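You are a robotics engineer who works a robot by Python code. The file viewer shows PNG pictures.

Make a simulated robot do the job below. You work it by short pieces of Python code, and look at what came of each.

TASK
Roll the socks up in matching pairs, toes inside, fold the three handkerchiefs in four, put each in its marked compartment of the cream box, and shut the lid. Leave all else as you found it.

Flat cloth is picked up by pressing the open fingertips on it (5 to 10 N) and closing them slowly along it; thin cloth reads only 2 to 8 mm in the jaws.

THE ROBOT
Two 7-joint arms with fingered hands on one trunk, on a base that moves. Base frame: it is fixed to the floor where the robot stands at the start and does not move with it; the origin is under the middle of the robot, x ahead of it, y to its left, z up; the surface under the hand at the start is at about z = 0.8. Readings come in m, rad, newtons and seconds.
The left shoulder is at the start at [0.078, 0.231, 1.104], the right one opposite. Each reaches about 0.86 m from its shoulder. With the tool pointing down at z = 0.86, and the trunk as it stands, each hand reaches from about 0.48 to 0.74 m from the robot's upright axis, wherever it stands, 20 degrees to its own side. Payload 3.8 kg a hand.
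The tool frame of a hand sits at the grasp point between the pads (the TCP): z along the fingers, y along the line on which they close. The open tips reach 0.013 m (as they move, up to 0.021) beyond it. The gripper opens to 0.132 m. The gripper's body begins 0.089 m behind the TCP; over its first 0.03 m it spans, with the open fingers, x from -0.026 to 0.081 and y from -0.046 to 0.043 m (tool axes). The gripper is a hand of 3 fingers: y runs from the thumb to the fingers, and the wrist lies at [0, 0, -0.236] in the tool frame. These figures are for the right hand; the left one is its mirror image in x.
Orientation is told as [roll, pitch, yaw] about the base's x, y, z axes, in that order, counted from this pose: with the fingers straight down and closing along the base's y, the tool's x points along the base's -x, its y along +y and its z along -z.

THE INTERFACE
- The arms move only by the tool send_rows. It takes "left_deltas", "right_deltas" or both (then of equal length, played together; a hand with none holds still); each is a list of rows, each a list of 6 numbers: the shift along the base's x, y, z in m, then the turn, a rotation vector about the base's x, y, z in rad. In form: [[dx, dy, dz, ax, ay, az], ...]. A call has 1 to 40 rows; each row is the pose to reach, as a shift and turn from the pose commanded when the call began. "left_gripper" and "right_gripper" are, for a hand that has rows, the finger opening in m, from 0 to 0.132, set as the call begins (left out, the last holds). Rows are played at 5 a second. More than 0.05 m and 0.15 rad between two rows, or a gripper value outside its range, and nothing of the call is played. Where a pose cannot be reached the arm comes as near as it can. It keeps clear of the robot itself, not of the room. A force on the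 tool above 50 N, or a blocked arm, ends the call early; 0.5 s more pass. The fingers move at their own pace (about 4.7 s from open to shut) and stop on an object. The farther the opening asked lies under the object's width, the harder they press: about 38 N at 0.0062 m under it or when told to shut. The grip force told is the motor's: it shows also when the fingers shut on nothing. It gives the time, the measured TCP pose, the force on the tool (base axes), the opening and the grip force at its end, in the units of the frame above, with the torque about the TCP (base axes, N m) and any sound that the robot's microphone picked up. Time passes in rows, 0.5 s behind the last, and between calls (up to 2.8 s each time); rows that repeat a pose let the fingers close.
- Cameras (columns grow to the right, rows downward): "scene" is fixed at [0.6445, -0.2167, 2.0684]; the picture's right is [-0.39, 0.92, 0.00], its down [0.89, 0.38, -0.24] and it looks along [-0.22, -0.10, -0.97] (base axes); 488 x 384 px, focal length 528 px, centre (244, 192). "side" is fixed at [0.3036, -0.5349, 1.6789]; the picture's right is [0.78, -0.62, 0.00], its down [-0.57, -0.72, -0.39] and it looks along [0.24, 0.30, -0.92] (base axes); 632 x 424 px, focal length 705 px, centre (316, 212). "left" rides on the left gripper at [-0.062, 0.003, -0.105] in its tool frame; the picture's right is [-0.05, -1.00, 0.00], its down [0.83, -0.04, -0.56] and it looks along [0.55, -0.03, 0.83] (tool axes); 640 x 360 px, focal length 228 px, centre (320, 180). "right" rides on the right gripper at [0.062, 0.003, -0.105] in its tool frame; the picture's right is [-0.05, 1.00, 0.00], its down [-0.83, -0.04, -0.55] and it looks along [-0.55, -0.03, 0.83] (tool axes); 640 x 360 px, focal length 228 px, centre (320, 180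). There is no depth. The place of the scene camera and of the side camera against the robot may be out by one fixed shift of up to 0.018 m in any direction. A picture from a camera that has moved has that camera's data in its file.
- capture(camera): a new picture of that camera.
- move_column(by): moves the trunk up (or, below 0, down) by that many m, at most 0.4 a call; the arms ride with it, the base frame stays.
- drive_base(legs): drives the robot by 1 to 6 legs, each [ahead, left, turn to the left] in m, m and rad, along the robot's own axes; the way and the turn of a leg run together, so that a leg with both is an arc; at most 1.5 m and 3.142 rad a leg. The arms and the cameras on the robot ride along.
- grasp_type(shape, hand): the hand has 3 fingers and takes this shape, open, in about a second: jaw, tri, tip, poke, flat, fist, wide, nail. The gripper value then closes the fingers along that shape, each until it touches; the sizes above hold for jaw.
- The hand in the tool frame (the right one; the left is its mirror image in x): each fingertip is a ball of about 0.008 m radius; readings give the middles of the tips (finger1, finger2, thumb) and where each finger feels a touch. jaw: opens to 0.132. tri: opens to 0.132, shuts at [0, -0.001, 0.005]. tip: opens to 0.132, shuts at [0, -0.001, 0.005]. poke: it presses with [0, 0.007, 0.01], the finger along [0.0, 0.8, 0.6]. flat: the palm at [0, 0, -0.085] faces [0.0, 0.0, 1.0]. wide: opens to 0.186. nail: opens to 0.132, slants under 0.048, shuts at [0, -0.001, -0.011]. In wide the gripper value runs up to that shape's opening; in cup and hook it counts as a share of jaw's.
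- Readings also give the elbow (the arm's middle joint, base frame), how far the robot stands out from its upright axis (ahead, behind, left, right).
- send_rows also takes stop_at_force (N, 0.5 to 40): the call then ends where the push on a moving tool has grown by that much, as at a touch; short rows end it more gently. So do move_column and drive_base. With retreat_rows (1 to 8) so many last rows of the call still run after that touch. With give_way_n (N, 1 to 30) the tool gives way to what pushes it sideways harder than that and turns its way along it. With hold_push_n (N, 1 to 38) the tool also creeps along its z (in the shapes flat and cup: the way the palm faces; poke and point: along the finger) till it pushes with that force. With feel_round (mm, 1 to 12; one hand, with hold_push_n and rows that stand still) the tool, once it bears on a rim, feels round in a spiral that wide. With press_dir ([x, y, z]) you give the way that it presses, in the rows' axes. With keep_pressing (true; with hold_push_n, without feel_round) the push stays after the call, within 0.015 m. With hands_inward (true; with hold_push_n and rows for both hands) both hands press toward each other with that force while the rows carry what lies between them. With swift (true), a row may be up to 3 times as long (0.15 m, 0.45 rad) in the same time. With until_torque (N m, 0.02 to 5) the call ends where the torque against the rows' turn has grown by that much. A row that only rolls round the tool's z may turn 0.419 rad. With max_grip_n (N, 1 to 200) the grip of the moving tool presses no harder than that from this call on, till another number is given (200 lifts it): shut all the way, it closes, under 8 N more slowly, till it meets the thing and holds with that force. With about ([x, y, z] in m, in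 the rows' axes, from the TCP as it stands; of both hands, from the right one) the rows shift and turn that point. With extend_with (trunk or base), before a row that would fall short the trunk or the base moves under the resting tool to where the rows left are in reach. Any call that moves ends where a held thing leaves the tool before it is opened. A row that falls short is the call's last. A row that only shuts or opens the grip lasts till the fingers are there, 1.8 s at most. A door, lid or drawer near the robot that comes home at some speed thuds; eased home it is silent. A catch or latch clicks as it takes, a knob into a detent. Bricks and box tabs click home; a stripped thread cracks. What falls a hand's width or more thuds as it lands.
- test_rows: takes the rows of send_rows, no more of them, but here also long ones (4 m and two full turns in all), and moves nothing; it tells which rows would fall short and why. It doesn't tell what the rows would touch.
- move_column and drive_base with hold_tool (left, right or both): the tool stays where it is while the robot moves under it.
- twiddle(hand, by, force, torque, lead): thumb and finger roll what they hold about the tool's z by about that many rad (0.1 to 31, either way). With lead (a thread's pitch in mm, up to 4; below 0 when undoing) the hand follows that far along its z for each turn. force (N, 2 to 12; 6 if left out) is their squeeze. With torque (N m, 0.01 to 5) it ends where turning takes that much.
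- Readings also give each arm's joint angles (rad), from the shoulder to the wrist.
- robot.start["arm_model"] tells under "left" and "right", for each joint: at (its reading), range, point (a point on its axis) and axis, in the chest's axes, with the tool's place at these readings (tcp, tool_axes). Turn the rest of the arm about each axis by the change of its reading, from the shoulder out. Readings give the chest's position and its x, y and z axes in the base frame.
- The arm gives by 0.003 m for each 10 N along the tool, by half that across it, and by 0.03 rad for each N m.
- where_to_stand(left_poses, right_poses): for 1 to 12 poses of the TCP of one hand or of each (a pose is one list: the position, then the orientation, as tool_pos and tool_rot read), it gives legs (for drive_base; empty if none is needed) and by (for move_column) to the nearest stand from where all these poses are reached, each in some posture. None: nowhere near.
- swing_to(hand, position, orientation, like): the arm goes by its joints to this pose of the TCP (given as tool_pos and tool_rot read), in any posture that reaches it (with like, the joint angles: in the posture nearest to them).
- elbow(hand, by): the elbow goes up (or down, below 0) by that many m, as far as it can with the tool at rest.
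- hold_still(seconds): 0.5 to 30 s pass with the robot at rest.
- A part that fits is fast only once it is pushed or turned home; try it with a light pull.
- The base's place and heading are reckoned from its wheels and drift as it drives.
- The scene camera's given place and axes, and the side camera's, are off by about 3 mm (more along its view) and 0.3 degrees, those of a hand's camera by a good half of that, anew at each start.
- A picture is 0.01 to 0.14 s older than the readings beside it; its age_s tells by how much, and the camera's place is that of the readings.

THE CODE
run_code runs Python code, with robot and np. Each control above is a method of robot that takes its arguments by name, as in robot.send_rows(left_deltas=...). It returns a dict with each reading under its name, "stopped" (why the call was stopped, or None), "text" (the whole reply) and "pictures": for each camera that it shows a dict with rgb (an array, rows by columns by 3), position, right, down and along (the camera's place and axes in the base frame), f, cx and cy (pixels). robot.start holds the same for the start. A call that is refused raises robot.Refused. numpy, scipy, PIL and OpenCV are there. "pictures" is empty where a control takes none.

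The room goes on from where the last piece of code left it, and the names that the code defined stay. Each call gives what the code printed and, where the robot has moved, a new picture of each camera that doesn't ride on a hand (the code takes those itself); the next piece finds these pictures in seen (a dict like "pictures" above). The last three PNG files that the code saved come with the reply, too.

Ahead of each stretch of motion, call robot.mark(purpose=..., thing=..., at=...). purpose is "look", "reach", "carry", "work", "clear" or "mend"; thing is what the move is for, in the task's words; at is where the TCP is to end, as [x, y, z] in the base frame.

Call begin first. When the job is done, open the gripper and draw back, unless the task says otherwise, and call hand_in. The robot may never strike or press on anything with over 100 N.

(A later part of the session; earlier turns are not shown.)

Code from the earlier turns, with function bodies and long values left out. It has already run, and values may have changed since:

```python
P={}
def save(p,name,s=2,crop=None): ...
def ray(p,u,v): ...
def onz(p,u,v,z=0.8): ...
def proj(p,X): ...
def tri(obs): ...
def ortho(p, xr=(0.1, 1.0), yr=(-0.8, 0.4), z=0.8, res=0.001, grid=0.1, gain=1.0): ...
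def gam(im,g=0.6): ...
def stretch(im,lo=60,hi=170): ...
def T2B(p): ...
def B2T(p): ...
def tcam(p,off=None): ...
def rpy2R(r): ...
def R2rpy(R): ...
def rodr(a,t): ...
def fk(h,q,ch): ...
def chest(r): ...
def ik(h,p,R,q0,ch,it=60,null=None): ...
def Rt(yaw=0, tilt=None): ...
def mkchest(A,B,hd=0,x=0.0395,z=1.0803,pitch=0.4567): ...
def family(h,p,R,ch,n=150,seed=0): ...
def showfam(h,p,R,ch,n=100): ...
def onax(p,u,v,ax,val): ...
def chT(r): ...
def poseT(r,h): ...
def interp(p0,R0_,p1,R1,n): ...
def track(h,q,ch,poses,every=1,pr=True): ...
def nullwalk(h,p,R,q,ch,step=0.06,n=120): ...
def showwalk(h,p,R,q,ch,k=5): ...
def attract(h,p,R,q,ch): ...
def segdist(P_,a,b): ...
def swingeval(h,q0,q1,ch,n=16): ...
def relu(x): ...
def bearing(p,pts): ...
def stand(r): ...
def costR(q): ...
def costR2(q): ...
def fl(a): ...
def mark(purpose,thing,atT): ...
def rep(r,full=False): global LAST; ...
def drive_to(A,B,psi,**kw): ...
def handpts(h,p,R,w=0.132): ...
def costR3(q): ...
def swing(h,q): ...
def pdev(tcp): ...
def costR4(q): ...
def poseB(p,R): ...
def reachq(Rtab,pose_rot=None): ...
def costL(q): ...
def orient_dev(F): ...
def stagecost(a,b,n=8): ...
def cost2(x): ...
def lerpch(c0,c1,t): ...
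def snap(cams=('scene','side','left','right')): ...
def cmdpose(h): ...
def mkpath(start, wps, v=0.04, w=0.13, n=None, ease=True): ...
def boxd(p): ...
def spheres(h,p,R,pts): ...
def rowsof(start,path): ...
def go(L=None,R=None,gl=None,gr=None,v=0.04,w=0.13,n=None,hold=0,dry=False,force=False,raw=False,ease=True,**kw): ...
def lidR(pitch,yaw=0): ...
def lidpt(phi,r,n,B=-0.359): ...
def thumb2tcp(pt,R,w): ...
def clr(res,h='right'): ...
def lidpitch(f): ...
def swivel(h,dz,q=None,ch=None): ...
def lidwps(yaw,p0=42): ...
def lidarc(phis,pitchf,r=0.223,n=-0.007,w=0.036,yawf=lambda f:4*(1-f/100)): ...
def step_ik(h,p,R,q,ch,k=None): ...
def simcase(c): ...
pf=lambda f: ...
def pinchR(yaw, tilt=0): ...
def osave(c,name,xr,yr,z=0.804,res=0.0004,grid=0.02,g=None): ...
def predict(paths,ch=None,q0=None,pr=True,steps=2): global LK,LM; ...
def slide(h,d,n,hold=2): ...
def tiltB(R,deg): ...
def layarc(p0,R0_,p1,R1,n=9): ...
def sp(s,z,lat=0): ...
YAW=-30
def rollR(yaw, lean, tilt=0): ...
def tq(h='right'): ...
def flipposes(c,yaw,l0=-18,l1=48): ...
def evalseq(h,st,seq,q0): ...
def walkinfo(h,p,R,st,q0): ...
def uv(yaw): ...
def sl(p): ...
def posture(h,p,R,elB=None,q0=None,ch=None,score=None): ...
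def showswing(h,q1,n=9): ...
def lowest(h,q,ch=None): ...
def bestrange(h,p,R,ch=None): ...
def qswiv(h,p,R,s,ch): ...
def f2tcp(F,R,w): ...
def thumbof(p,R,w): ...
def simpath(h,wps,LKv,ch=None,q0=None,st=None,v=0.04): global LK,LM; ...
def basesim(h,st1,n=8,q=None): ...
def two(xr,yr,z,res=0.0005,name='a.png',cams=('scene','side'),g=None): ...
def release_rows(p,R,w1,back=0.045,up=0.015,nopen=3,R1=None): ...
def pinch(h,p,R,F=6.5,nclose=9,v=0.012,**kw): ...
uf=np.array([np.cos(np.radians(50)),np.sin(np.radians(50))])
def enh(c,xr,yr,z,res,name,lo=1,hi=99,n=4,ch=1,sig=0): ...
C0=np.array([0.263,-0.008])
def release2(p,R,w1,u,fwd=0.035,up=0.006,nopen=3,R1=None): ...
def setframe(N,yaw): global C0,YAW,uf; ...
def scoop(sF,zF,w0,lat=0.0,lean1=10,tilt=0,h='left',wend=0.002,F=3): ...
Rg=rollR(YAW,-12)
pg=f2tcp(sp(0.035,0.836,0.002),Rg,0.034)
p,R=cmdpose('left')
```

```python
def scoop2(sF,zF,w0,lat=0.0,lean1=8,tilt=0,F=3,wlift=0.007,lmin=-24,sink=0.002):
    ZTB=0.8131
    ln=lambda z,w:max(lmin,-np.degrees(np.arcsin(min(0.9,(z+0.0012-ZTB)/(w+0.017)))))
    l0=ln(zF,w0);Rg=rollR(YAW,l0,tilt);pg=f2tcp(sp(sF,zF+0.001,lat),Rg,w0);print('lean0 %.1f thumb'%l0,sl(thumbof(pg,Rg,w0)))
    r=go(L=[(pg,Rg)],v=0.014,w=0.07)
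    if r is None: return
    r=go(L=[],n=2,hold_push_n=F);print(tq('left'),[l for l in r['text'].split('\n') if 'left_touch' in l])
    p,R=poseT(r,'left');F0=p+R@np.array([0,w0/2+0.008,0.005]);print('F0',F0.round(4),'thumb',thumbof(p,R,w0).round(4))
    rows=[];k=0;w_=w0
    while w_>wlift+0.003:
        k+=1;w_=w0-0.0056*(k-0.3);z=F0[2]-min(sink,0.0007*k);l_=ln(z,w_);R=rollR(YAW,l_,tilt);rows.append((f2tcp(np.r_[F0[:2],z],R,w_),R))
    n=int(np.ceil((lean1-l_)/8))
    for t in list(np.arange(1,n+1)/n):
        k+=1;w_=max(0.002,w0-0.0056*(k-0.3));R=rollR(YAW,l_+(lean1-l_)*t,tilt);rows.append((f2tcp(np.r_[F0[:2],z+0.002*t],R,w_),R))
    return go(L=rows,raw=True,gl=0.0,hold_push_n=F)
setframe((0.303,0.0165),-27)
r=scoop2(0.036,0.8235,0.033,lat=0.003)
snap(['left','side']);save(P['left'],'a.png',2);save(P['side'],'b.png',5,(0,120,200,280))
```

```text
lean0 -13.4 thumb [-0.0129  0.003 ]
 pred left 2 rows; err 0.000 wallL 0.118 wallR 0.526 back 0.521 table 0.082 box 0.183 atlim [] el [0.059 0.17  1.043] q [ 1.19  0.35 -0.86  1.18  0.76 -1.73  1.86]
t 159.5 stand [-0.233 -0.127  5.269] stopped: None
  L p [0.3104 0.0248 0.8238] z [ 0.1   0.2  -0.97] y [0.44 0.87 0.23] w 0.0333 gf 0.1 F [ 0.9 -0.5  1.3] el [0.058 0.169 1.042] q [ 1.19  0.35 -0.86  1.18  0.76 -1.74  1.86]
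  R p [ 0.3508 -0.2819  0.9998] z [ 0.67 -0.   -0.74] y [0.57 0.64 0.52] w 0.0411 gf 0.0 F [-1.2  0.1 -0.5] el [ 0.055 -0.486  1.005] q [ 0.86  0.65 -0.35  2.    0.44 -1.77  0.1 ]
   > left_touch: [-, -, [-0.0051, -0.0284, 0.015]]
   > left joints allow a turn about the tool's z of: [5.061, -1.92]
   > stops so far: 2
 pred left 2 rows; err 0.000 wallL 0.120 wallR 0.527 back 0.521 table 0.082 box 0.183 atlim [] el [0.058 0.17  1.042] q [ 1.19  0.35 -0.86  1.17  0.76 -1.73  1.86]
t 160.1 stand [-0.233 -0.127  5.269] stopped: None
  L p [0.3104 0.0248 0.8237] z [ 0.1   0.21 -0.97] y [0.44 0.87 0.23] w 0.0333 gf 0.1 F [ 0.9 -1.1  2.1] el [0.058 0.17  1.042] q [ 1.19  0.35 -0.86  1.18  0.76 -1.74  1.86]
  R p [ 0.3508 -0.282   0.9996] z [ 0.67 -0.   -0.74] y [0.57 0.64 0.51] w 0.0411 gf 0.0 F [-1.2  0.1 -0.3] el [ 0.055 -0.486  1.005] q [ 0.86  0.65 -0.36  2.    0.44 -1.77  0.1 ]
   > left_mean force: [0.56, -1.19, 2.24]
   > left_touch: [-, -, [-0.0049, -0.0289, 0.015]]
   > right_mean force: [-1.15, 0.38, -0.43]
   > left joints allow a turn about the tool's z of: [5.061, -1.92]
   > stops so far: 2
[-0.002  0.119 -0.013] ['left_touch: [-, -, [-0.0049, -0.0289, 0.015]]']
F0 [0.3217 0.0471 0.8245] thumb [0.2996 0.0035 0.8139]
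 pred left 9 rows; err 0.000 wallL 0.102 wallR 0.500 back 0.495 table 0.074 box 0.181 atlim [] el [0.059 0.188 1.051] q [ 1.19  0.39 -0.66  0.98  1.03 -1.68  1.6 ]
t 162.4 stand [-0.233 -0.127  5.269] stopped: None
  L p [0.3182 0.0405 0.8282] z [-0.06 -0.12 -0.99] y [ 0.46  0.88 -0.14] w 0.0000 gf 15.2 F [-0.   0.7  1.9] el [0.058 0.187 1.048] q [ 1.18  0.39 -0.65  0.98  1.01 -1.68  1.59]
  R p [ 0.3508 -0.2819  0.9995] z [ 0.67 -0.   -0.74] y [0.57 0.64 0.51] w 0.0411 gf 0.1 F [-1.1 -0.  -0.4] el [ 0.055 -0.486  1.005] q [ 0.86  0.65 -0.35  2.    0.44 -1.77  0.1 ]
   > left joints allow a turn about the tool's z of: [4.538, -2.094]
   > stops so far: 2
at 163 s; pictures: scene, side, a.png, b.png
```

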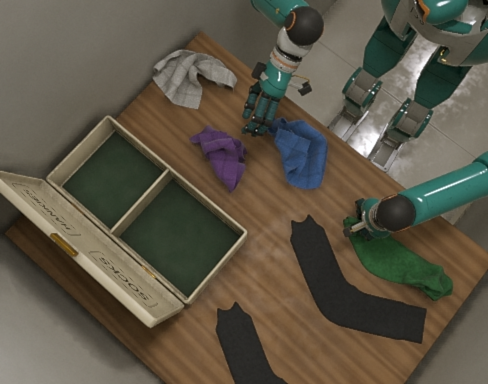

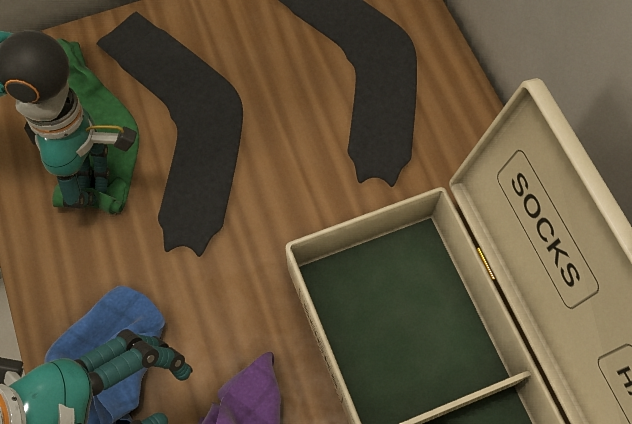

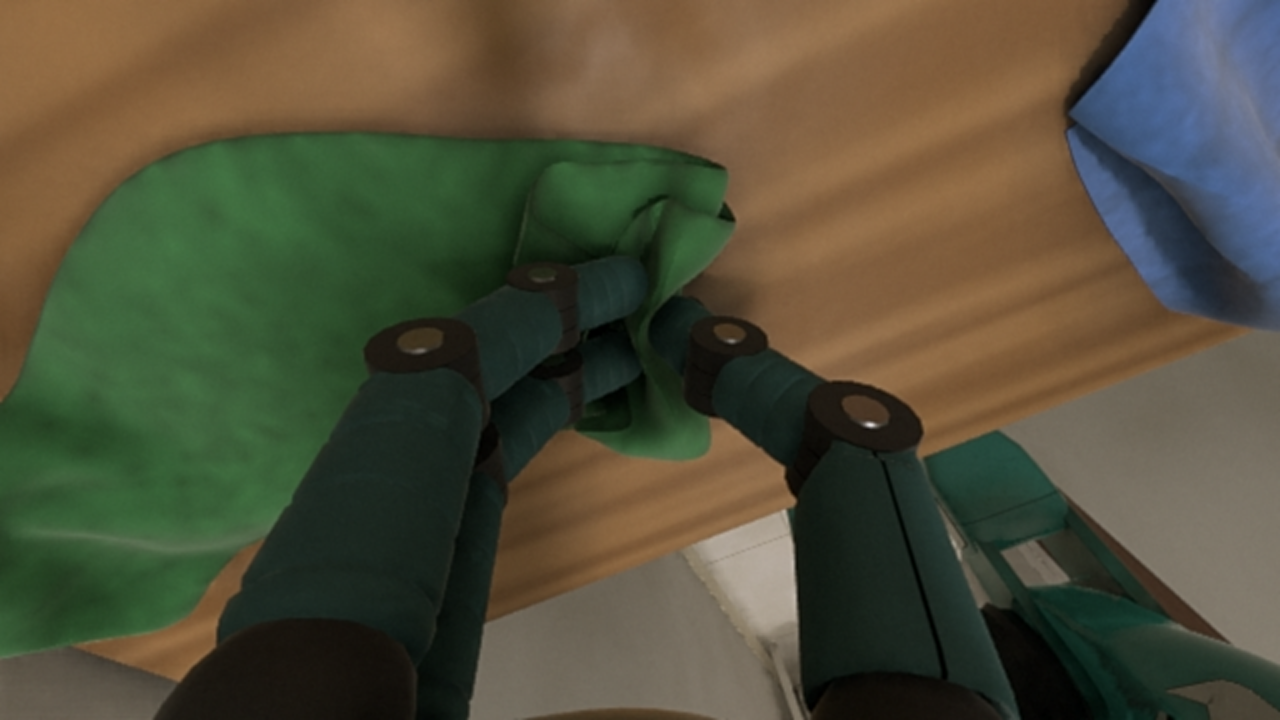

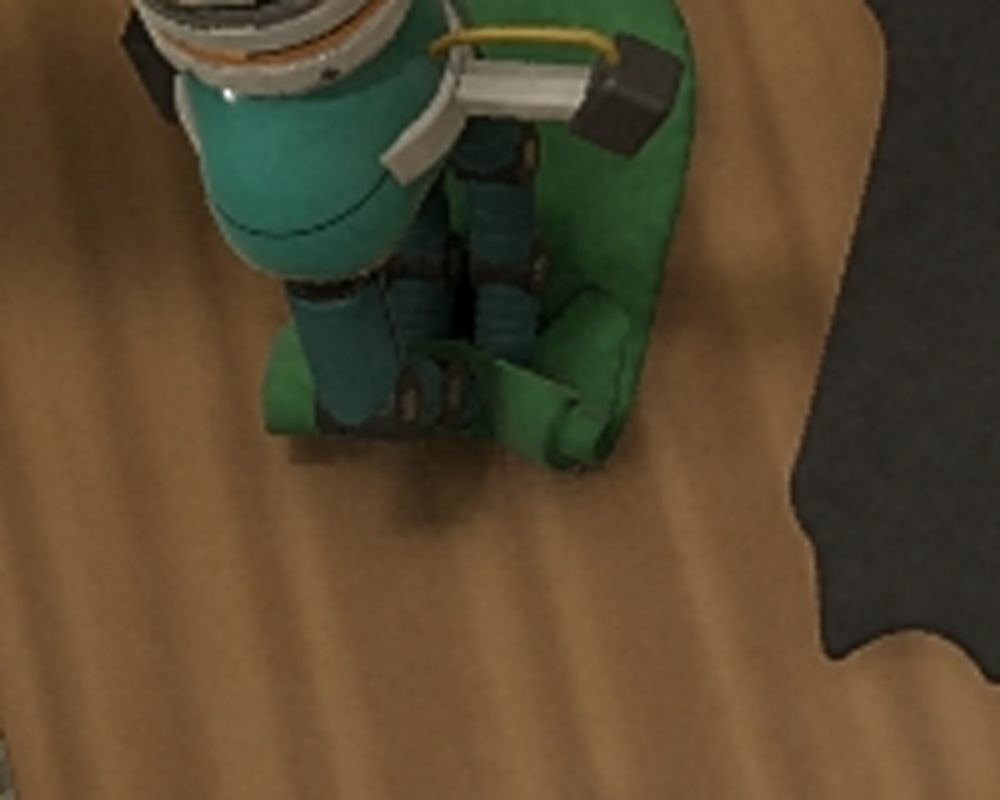

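```python
mark('work','green socks: second turn',[0.318,0.069,0.832])
r=go(L=[(sp(0.014,0.858,0.003),rollR(-24,18)),(np.array([0.315,0.052,0.851]),rollR(-17,35,3)),(np.array([0.318,0.069,0.833]),rollR(-13,44,5))],v=0.015,w=0.09)
snap(['left','side','scene']);save(P['left'],'a.png',2);save(P['side'],'b.png',5,(0,100,200,280));two((0.22,0.42),(-0.04,0.34),0.812,res=0.00035,name='c.png')
```

```text
pred left 10 rows; err 0.000 wallL 0.069 wallR 0.607 back 0.488 table 0.063 box 0.202 atlim [] el [0.037 0.221 1.029] q [ 1.07  0.45 -0.28  0.7   1.37 -1.62  1.41]
t 165.0 stand [-0.233 -0.127  5.269] stopped: None
  L p [0.3181 0.0683 0.8324] z [-0.08 -0.7  -0.71] y [ 0.16  0.7  -0.7 ] w 0.0000 gf 14.6 F [-1.2  0.7  0.5] el [0.038 0.218 1.03 ] q [ 1.07  0.44 -0.27  0.68  1.37 -1.63  1.4 ]
  R p [ 0.3509 -0.282   0.9999] z [ 0.67 -0.   -0.74] y [0.57 0.64 0.52] w 0.0411 gf 0.0 F [-1.3  0.  -0.3] el [ 0.055 -0.486  1.005] q [ 0.86  0.65 -0.35  2.    0.44 -1.77  0.1 ]
   > left joints allow a turn about the tool's z of: [4.363, -1.571]
   > stops so far: 2
at 165 s; pictures: scene, side, a.png, b.png, c.png
```

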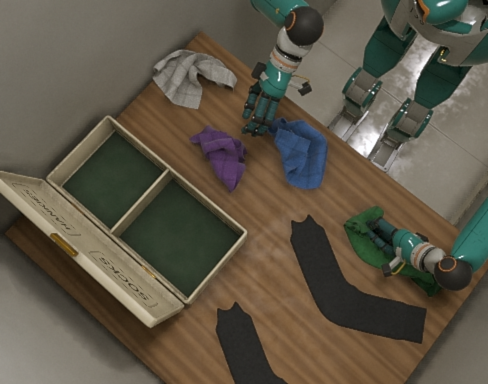

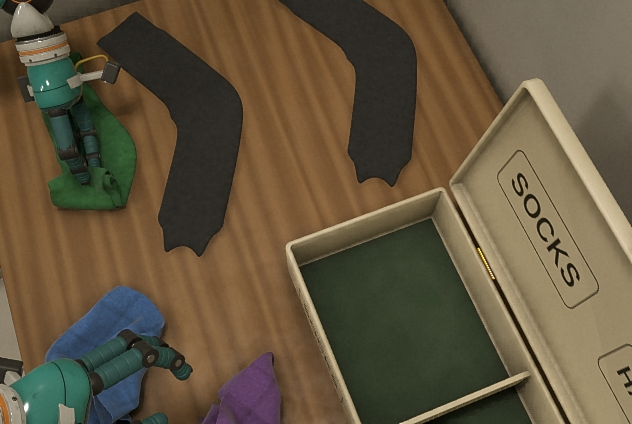

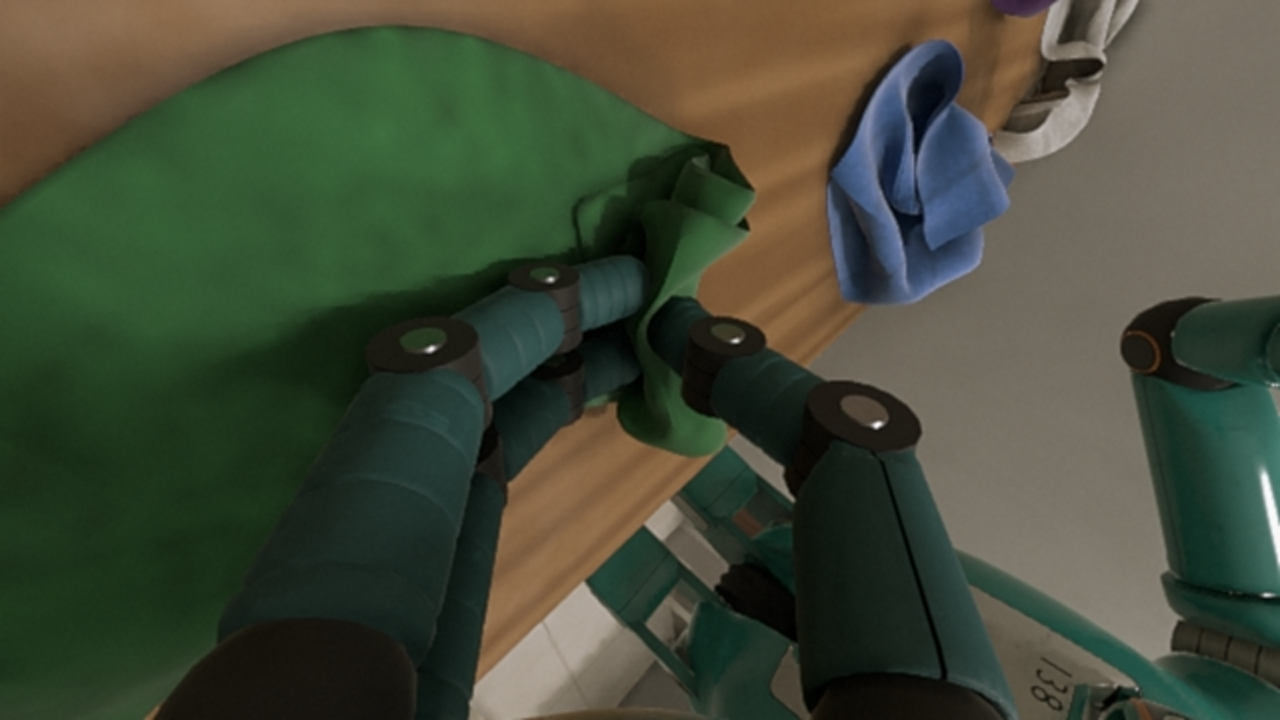

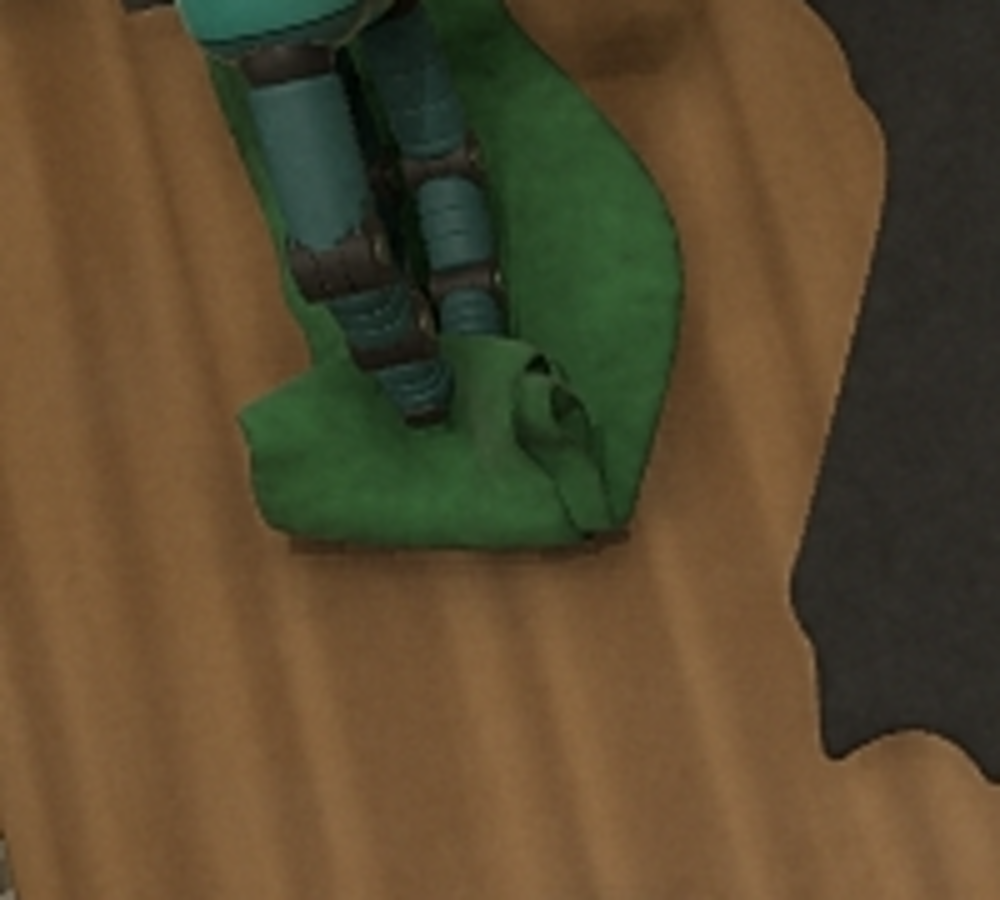

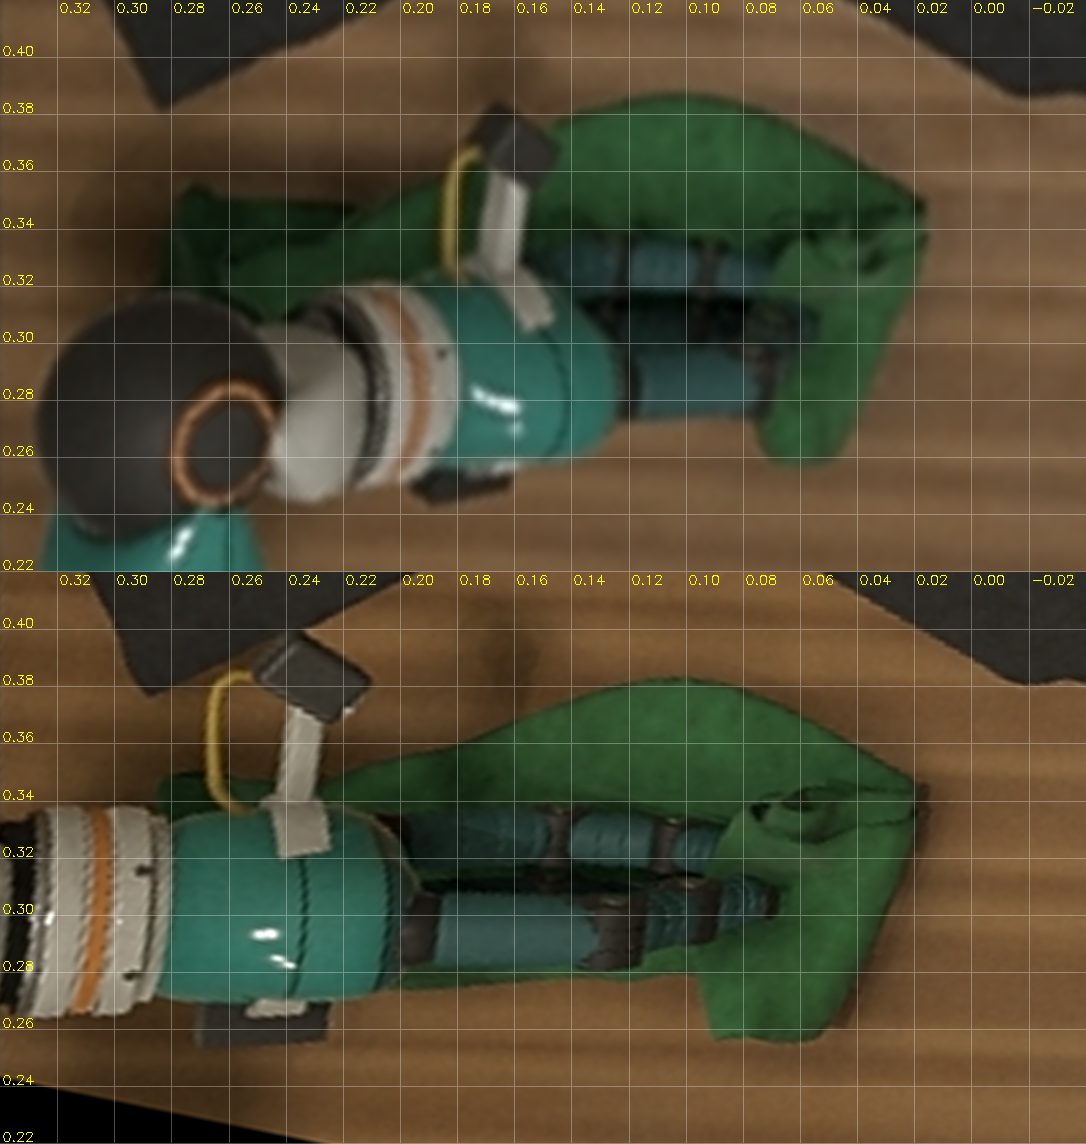

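```python
def thumbrel(w1,Tz,Fz,yaw,lean0,tilt0=0,w0=0.0):
    p,R=cmdpose('left');T0=thumbof(p,R,w0);rows=[]
    n=int(np.ceil((w1-w0)/0.0056))+1
    lend=np.degrees(np.arcsin((Tz-Fz-0.0012)/(w1+0.017)))
    lprev=lean0
    for k in range(1,n+1):
        w_=min(w1,w0+0.0056*(k-0.3));t=k/n;z=T0[2]+(Tz-T0[2])*min(1,t*t*1.2)
        l_=max(lprev-7.8,np.degrees(np.arcsin(min(0.9,(z-Fz-0.0012)/(w_+0.017)))));l_=min(l_,lprev);lprev=l_
        z=max(z,Fz+0.0012+(w_+0.017)*np.sin(np.radians(l_)))
        Rk=rollR(yaw,l_,tilt0*(1-t));rows.append((np.r_[T0[:2],z]-Rk@np.array([0,-w_/2-0.009,0.004]),Rk))
    return rows
r=go(L=[(np.array([0.329,0.074,0.833]),rollR(-11,43,7))],v=0.012)
mark('clear','green socks',[0.33,0.09,0.83])
r=go(L=thumbrel(0.034,0.828,0.8225,-11,43,7),raw=True,gl=0.034)
snap(['left','side','scene']);save(P['left'],'a.png',2);save(P['side'],'b.png',5,(0,100,200,280))
```

```text
pred left 3 rows; err 0.000 wallL 0.065 wallR 0.704 back 0.484 table 0.062 box 0.287 atlim [] el [0.033 0.225 1.025] q [ 1.05  0.45 -0.26  0.74  1.35 -1.58  1.45]
t 166.1 stand [-0.233 -0.127  5.269] stopped: None
  L p [0.3291 0.0747 0.8331] z [-0.01 -0.68 -0.73] y [ 0.14  0.72 -0.68] w 0.0000 gf 15.0 F [-1.3  0.1  0.2] el [0.032 0.226 1.024] q [ 1.04  0.45 -0.26  0.75  1.34 -1.58  1.46]
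  R p [ 0.3508 -0.2818  0.9997] z [ 0.67 -0.   -0.74] y [0.57 0.64 0.52] w 0.0411 gf 0.1 F [-1.1  0.1 -0.2] el [ 0.055 -0.486  1.005] q [ 0.86  0.65 -0.35  2.    0.44 -1.77  0.1 ]
   > left joints allow a turn about the tool's z of: [4.363, -1.571]
   > stops so far: 2
 pred left 8 rows; err 0.000 wallL 0.061 wallR 0.658 back 0.480 table 0.073 box 0.244 atlim [] el [0.053 0.206 1.049] q [ 1.16  0.44 -0.6   0.97  0.95 -1.67  1.79]
t 167.9 stand [-0.233 -0.127  5.269] stopped: None
  L p [0.3324 0.0905 0.8303] z [-0.01 -0.08 -1.  ] y [ 0.2   0.98 -0.08] w 0.0350 gf 0.0 F [-0.1 -0.6  0.8] el [0.053 0.205 1.048] q [ 1.16  0.44 -0.59  0.97  0.94 -1.68  1.78]
  R p [ 0.3508 -0.282   0.9997] z [ 0.67 -0.   -0.74] y [0.57 0.64 0.52] w 0.0411 gf 0.0 F [-1.3  0.1 -0.4] el [ 0.055 -0.486  1.005] q [ 0.86  0.65 -0.36  2.    0.44 -1.77  0.1 ]
   > left joints allow a turn about the tool's z of: [4.887, -1.92]
   > stops so far: 2
at 168 s; pictures: scene, side, a.png, b.png
```

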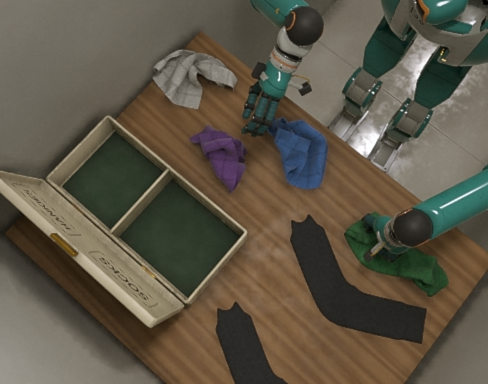

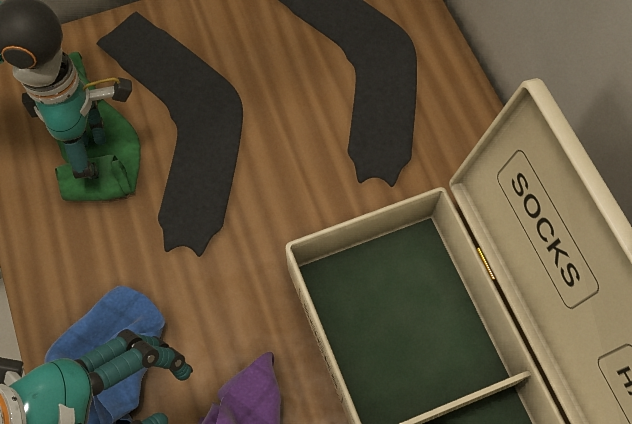

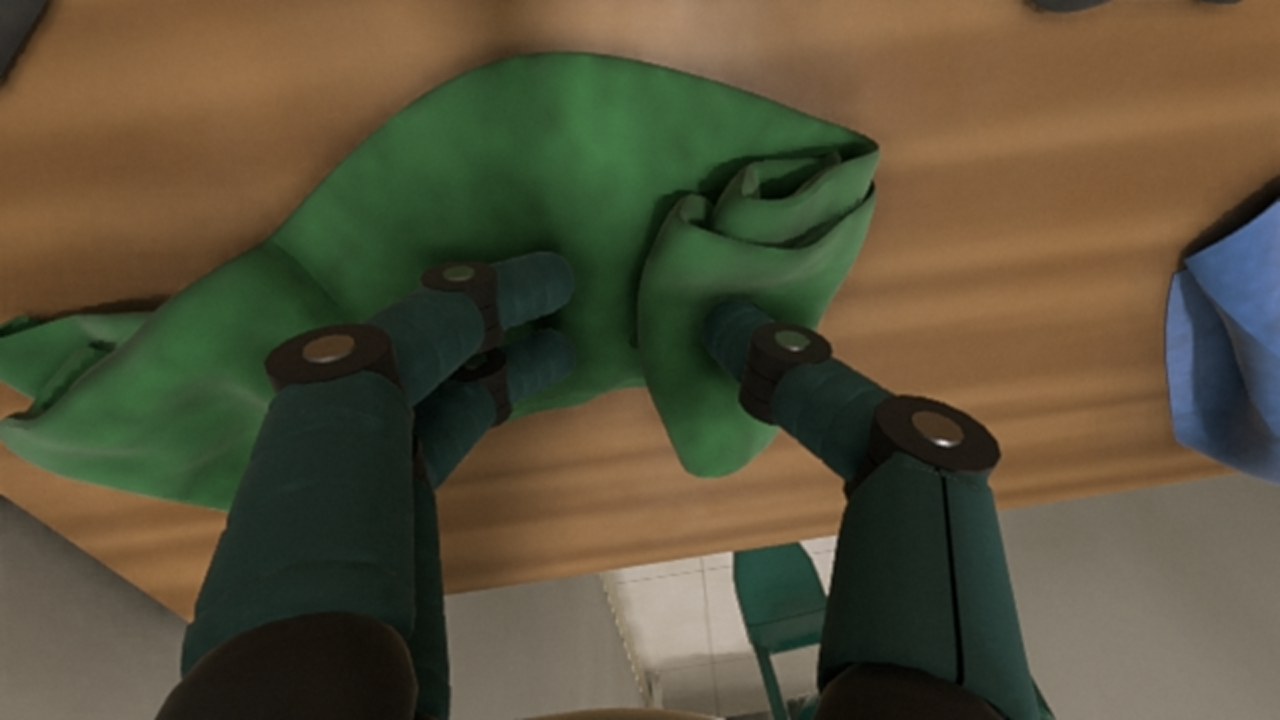

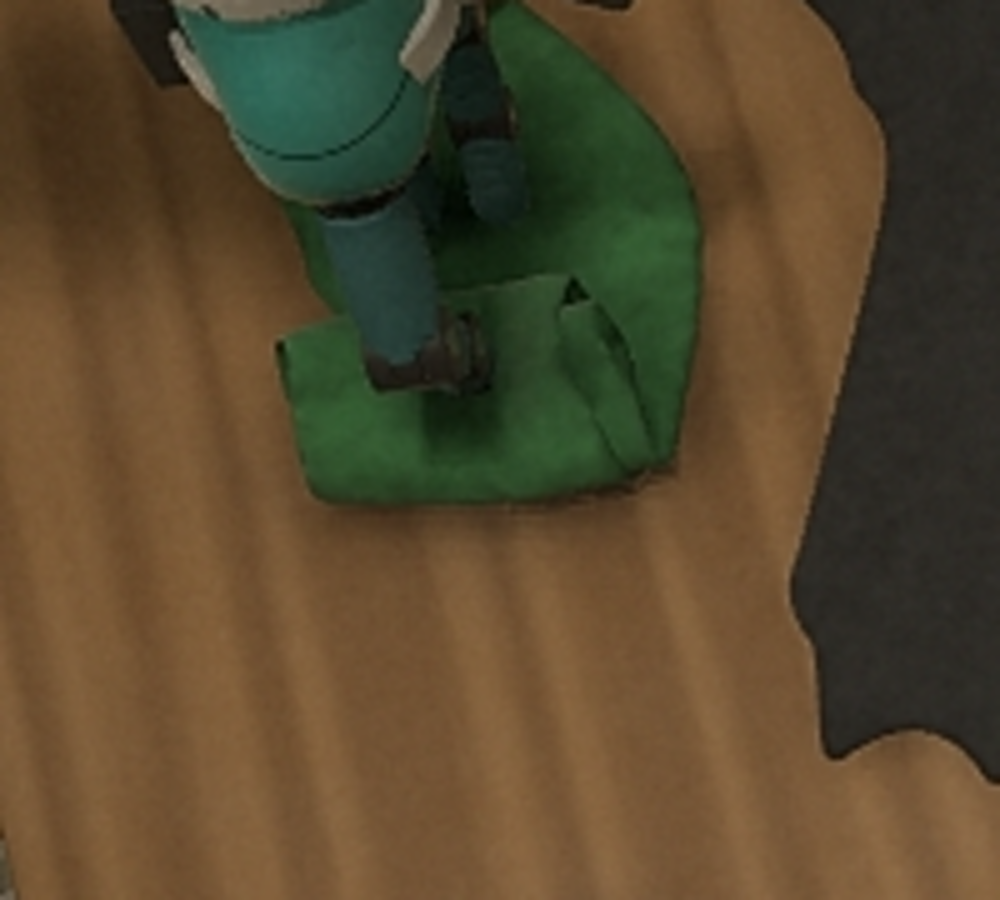

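```python
osave('left','c.png',(0.24,0.40),(0.0,0.2),z=0.814,res=0.00025,g=0.8)
setframe((0.319,0.037),-19)
mark('reach','green socks: rear edge of the roll',sp(0.01,0.824))
r=go(L=[(np.array([0.331,0.085,0.852]),rollR(-13,2)),(sp(0.012,0.858),rollR(-19,-14))],v=0.02,w=0.1)
snap(['left','side']);save(P['left'],'a.png',2);osave('left','b.png',(0.24,0.40),(0.0,0.2),z=0.814,res=0.00025,g=0.8)
```

```text
pred left 6 rows; err 0.000 wallL 0.085 wallR 0.544 back 0.481 table 0.099 box 0.197 atlim [] el [0.066 0.172 1.058] q [ 1.23  0.36 -0.79  1.14  0.75 -1.81  1.92]
t 169.6 stand [-0.233 -0.127  5.269] stopped: None
  L p [0.3233 0.0484 0.8579] z [ 0.07  0.23 -0.97] y [0.31 0.92 0.24] w 0.0343 gf 0.0 F [ 0.6 -0.3  0.6] el [0.067 0.173 1.061] q [ 1.24  0.37 -0.8   1.13  0.77 -1.8   1.92]
  R p [ 0.3509 -0.2818  0.9998] z [ 0.67 -0.   -0.74] y [0.57 0.64 0.52] w 0.0411 gf 0.1 F [-1.1  0.1 -0.2] el [ 0.055 -0.486  1.005] q [ 0.86  0.65 -0.36  2.    0.44 -1.77  0.1 ]
   > left joints allow a turn about the tool's z of: [5.061, -1.92]
   > stops so far: 2
at 170 s; pictures: scene, side, c.png, a.png, b.png
```

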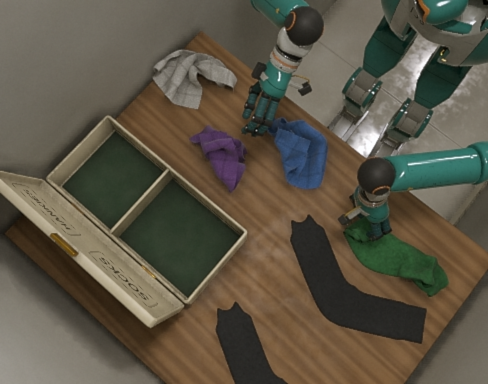

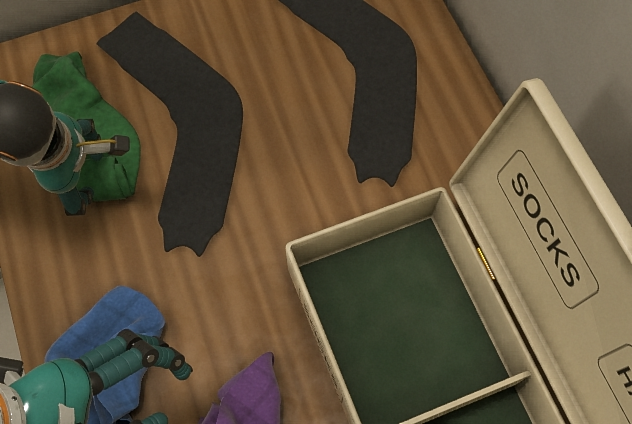

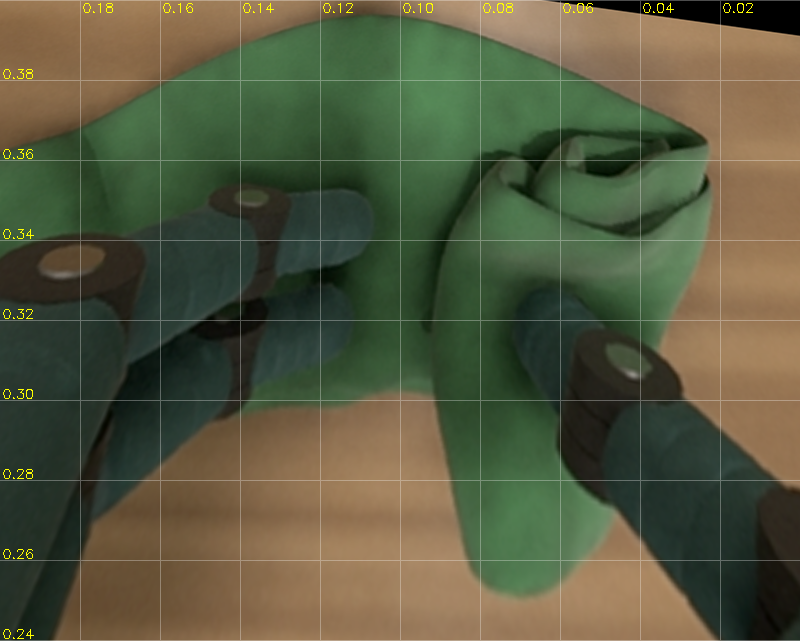

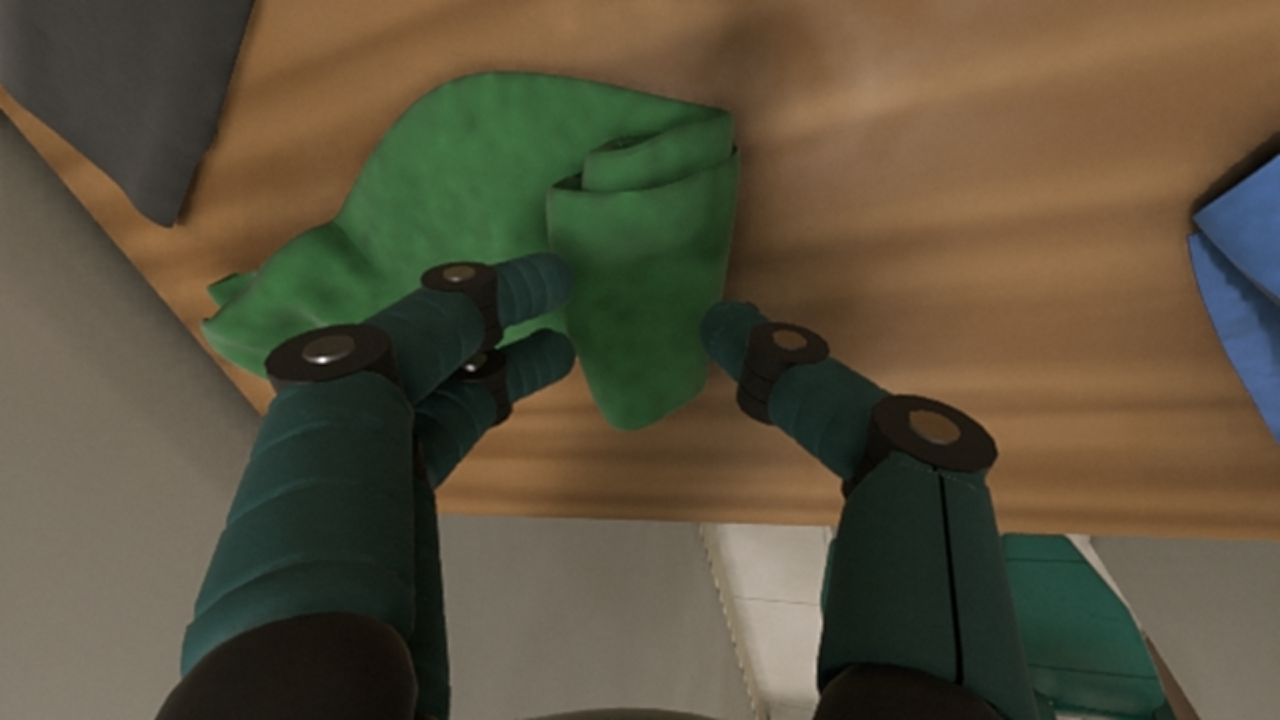

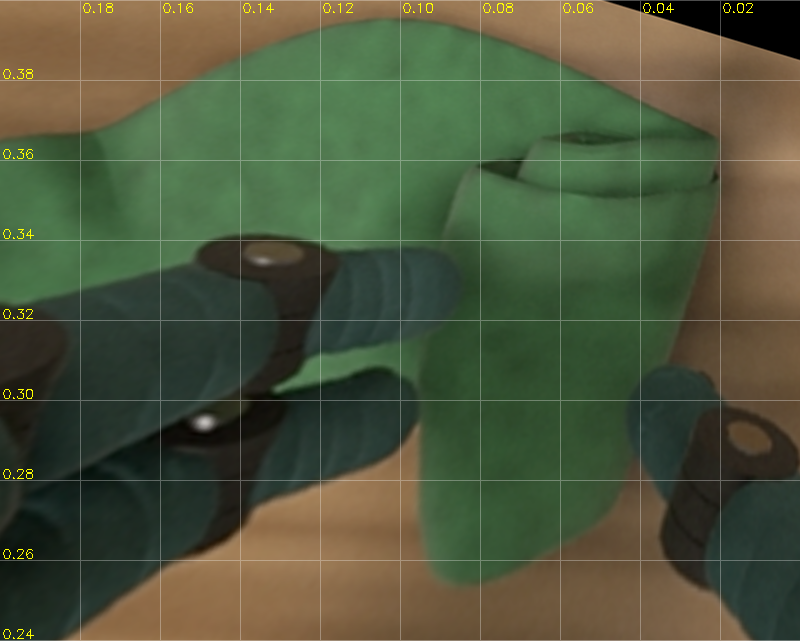

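```python
setframe((0.318,0.032),-17)
mark('work','green socks: third turn',[0.325,0.07,0.837])
r=scoop2(0.035,0.8242,0.034,lat=0.002)
snap(['left','side']);save(P['left'],'a.png',2);save(P['side'],'b.png',5,(0,100,200,280))
```

```text
lean0 -14.0 thumb [-0.0147  0.002 ]
 pred left 4 rows; err 0.000 wallL 0.119 wallR 0.536 back 0.501 table 0.082 box 0.183 atlim [] el [0.063 0.16  1.048] q [ 1.21  0.32 -0.83  1.06  0.74 -1.74  1.95]
t 170.8 stand [-0.233 -0.127  5.269] stopped: None
  L p [0.322  0.0409 0.824 ] z [ 0.07  0.24 -0.97] y [0.28 0.93 0.25] w 0.0343 gf 0.0 F [0.9 0.2 2.1] el [0.062 0.16  1.047] q [ 1.21  0.32 -0.82  1.06  0.73 -1.74  1.95]
  R p [ 0.3508 -0.2819  0.9999] z [ 0.67 -0.   -0.74] y [0.57 0.64 0.52] w 0.0411 gf 0.1 F [-1.2  0.3 -0.2] el [ 0.054 -0.487  1.005] q [ 0.86  0.65 -0.36  2.    0.44 -1.77  0.1 ]
   > left joints allow a turn about the tool's z of: [5.061, -1.745]
   > stops so far: 2
 pred left 2 rows; err 0.000 wallL 0.130 wallR 0.535 back 0.502 table 0.082 box 0.183 atlim [] el [0.062 0.16  1.047] q [ 1.21  0.32 -0.82  1.06  0.73 -1.74  1.95]
t 171.4 stand [-0.233 -0.127  5.269] stopped: None
  L p [0.3221 0.0408 0.8235] z [ 0.07  0.23 -0.97] y [0.28 0.93 0.25] w 0.0343 gf 0.1 F [0.7 0.3 2.3] el [0.062 0.16  1.047] q [ 1.21  0.32 -0.82  1.06  0.73 -1.74  1.95]
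  R p [ 0.3508 -0.2819  0.9996] z [ 0.67 -0.   -0.74] y [0.57 0.64 0.51] w 0.0411 gf 0.1 F [-1.2 -0.1 -0.3] el [ 0.054 -0.487  1.005] q [ 0.86  0.65 -0.36  2.    0.44 -1.77  0.1 ]
   > left_mean force: [0.91, -0.15, 1.99]
   > left_touch: [-, -, [-0.0049, -0.0295, 0.0139]]
   > right_mean force: [-1.11, 0.44, -0.39]
   > left joints allow a turn about the tool's z of: [5.061, -1.745]
   > stops so far: 2
[-0.008  0.08  -0.   ] ['left_touch: [-, -, [-0.0049, -0.0295, 0.0139]]']
F0 [0.3296 0.0652 0.8248] thumb [0.315  0.0177 0.8132]
 pred left 9 rows; err 0.000 wallL 0.098 wallR 0.511 back 0.484 table 0.074 box 0.179 atlim [] el [0.057 0.192 1.049] q [ 1.17  0.4  -0.61  0.95  0.99 -1.67  1.72]
t 174.0 stand [-0.233 -0.127  5.269] stopped: None
  L p [0.3278 0.0575 0.8302] z [-0.04 -0.14 -0.99] y [ 0.29  0.95 -0.14] w 0.0007 gf 15.2 F [0.4 1.1 2.8] el [0.056 0.191 1.047] q [ 1.17  0.39 -0.59  0.95  0.97 -1.67  1.71]
  R p [ 0.3508 -0.2819  0.9994] z [ 0.67 -0.   -0.74] y [0.57 0.64 0.51] w 0.0411 gf 0.1 F [-1.4  0.  -0.4] el [ 0.054 -0.487  1.005] q [ 0.86  0.65 -0.36  2.    0.44 -1.77  0.1 ]
   > left joints allow a turn about the tool's z of: [4.712, -1.396]
   > stops so far: 2
at 175 s; pictures: scene, side, a.png, b.png
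```

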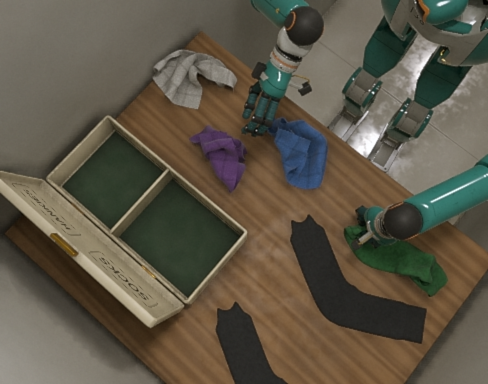

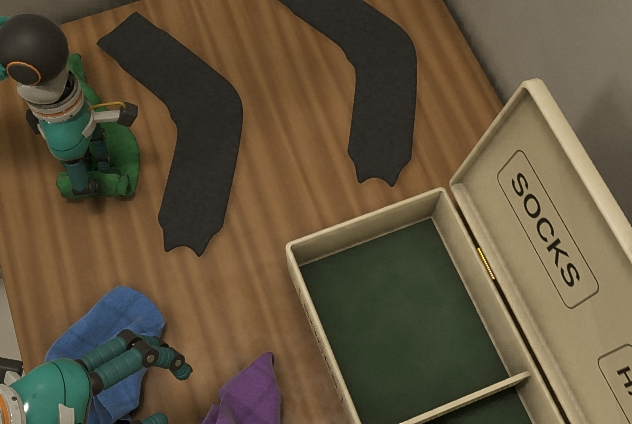

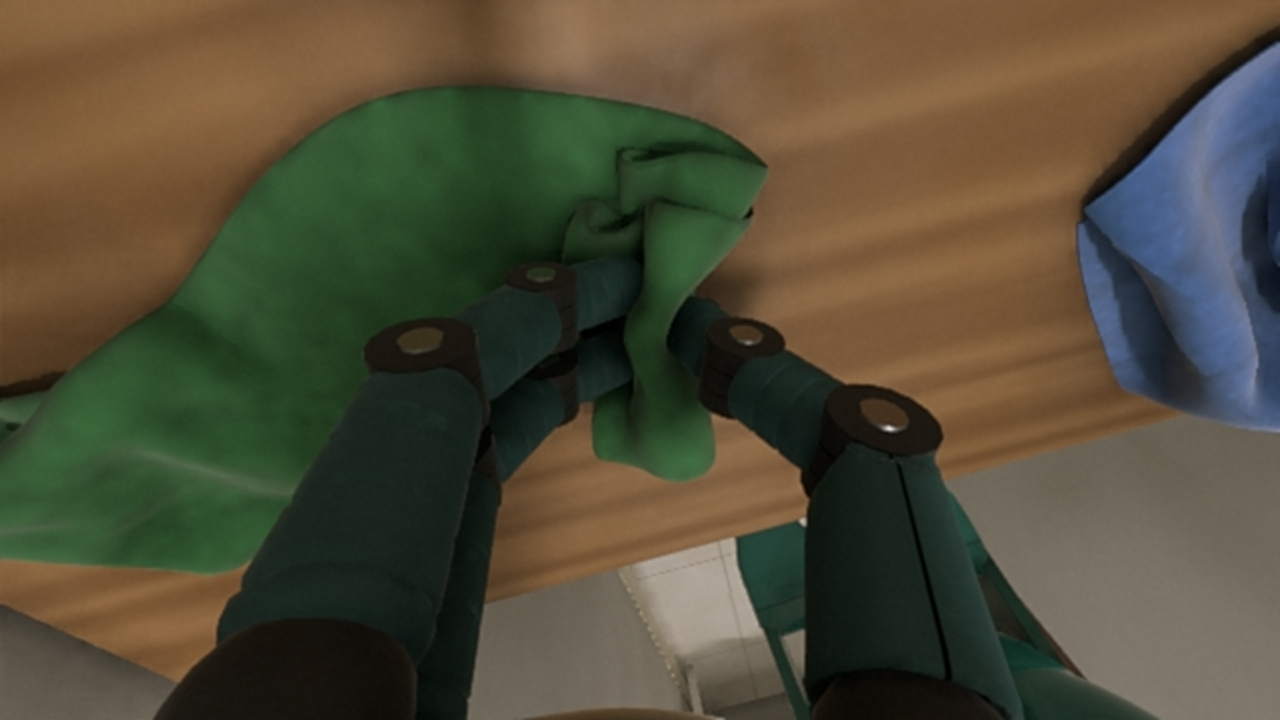

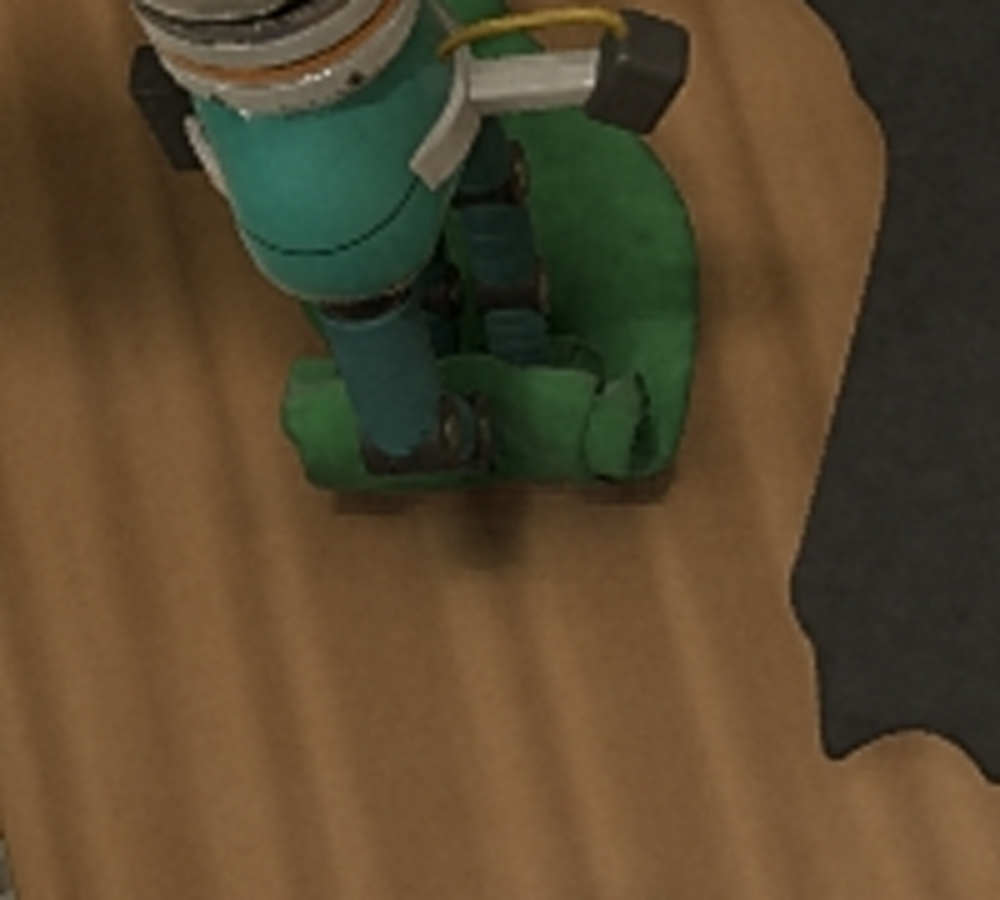

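```python
r=go(L=[(np.array([0.318,0.035,0.852]),rollR(-14,12)),(np.array([0.313,0.018,0.864]),rollR(-10,22)),(np.array([0.32,0.052,0.857]),rollR(-2,37)),(np.array([0.325,0.072,0.837]),rollR(4,45))],v=0.016,w=0.09)
snap(['left','side','scene']);save(P['left'],'a.png',2);save(P['side'],'b.png',5,(0,100,200,280));two((0.22,0.42),(-0.04,0.34),0.812,res=0.00035,name='c.png')
```

```text
pred left 11 rows; err 0.000 wallL 0.058 wallR 0.613 back 0.486 table 0.066 box 0.217 atlim [] el [0.014 0.232 1.002] q [ 0.95  0.45 -0.18  0.9   1.31 -1.57  1.71]
t 180.5 stand [-0.233 -0.127  5.269] stopped: None
  L p [0.3255 0.0721 0.8375] z [ 0.05 -0.71 -0.71] y [-0.05  0.7  -0.71] w 0.0000 gf 14.9 F [-1.3  0.4 -0.2] el [0.016 0.231 1.003] q [ 0.96  0.44 -0.17  0.89  1.3  -1.57  1.7 ]
  R p [ 0.3509 -0.2819  1.    ] z [ 0.67 -0.   -0.74] y [0.57 0.64 0.52] w 0.0411 gf 0.0 F [-1.4 -0.1 -0.4] el [ 0.054 -0.487  1.005] q [ 0.86  0.65 -0.36  2.    0.44 -1.77  0.1 ]
   > left joints allow a turn about the tool's z of: [4.712, -1.222]
   > stops so far: 2
at 181 s; pictures: scene, side, a.png, b.png, c.png
```

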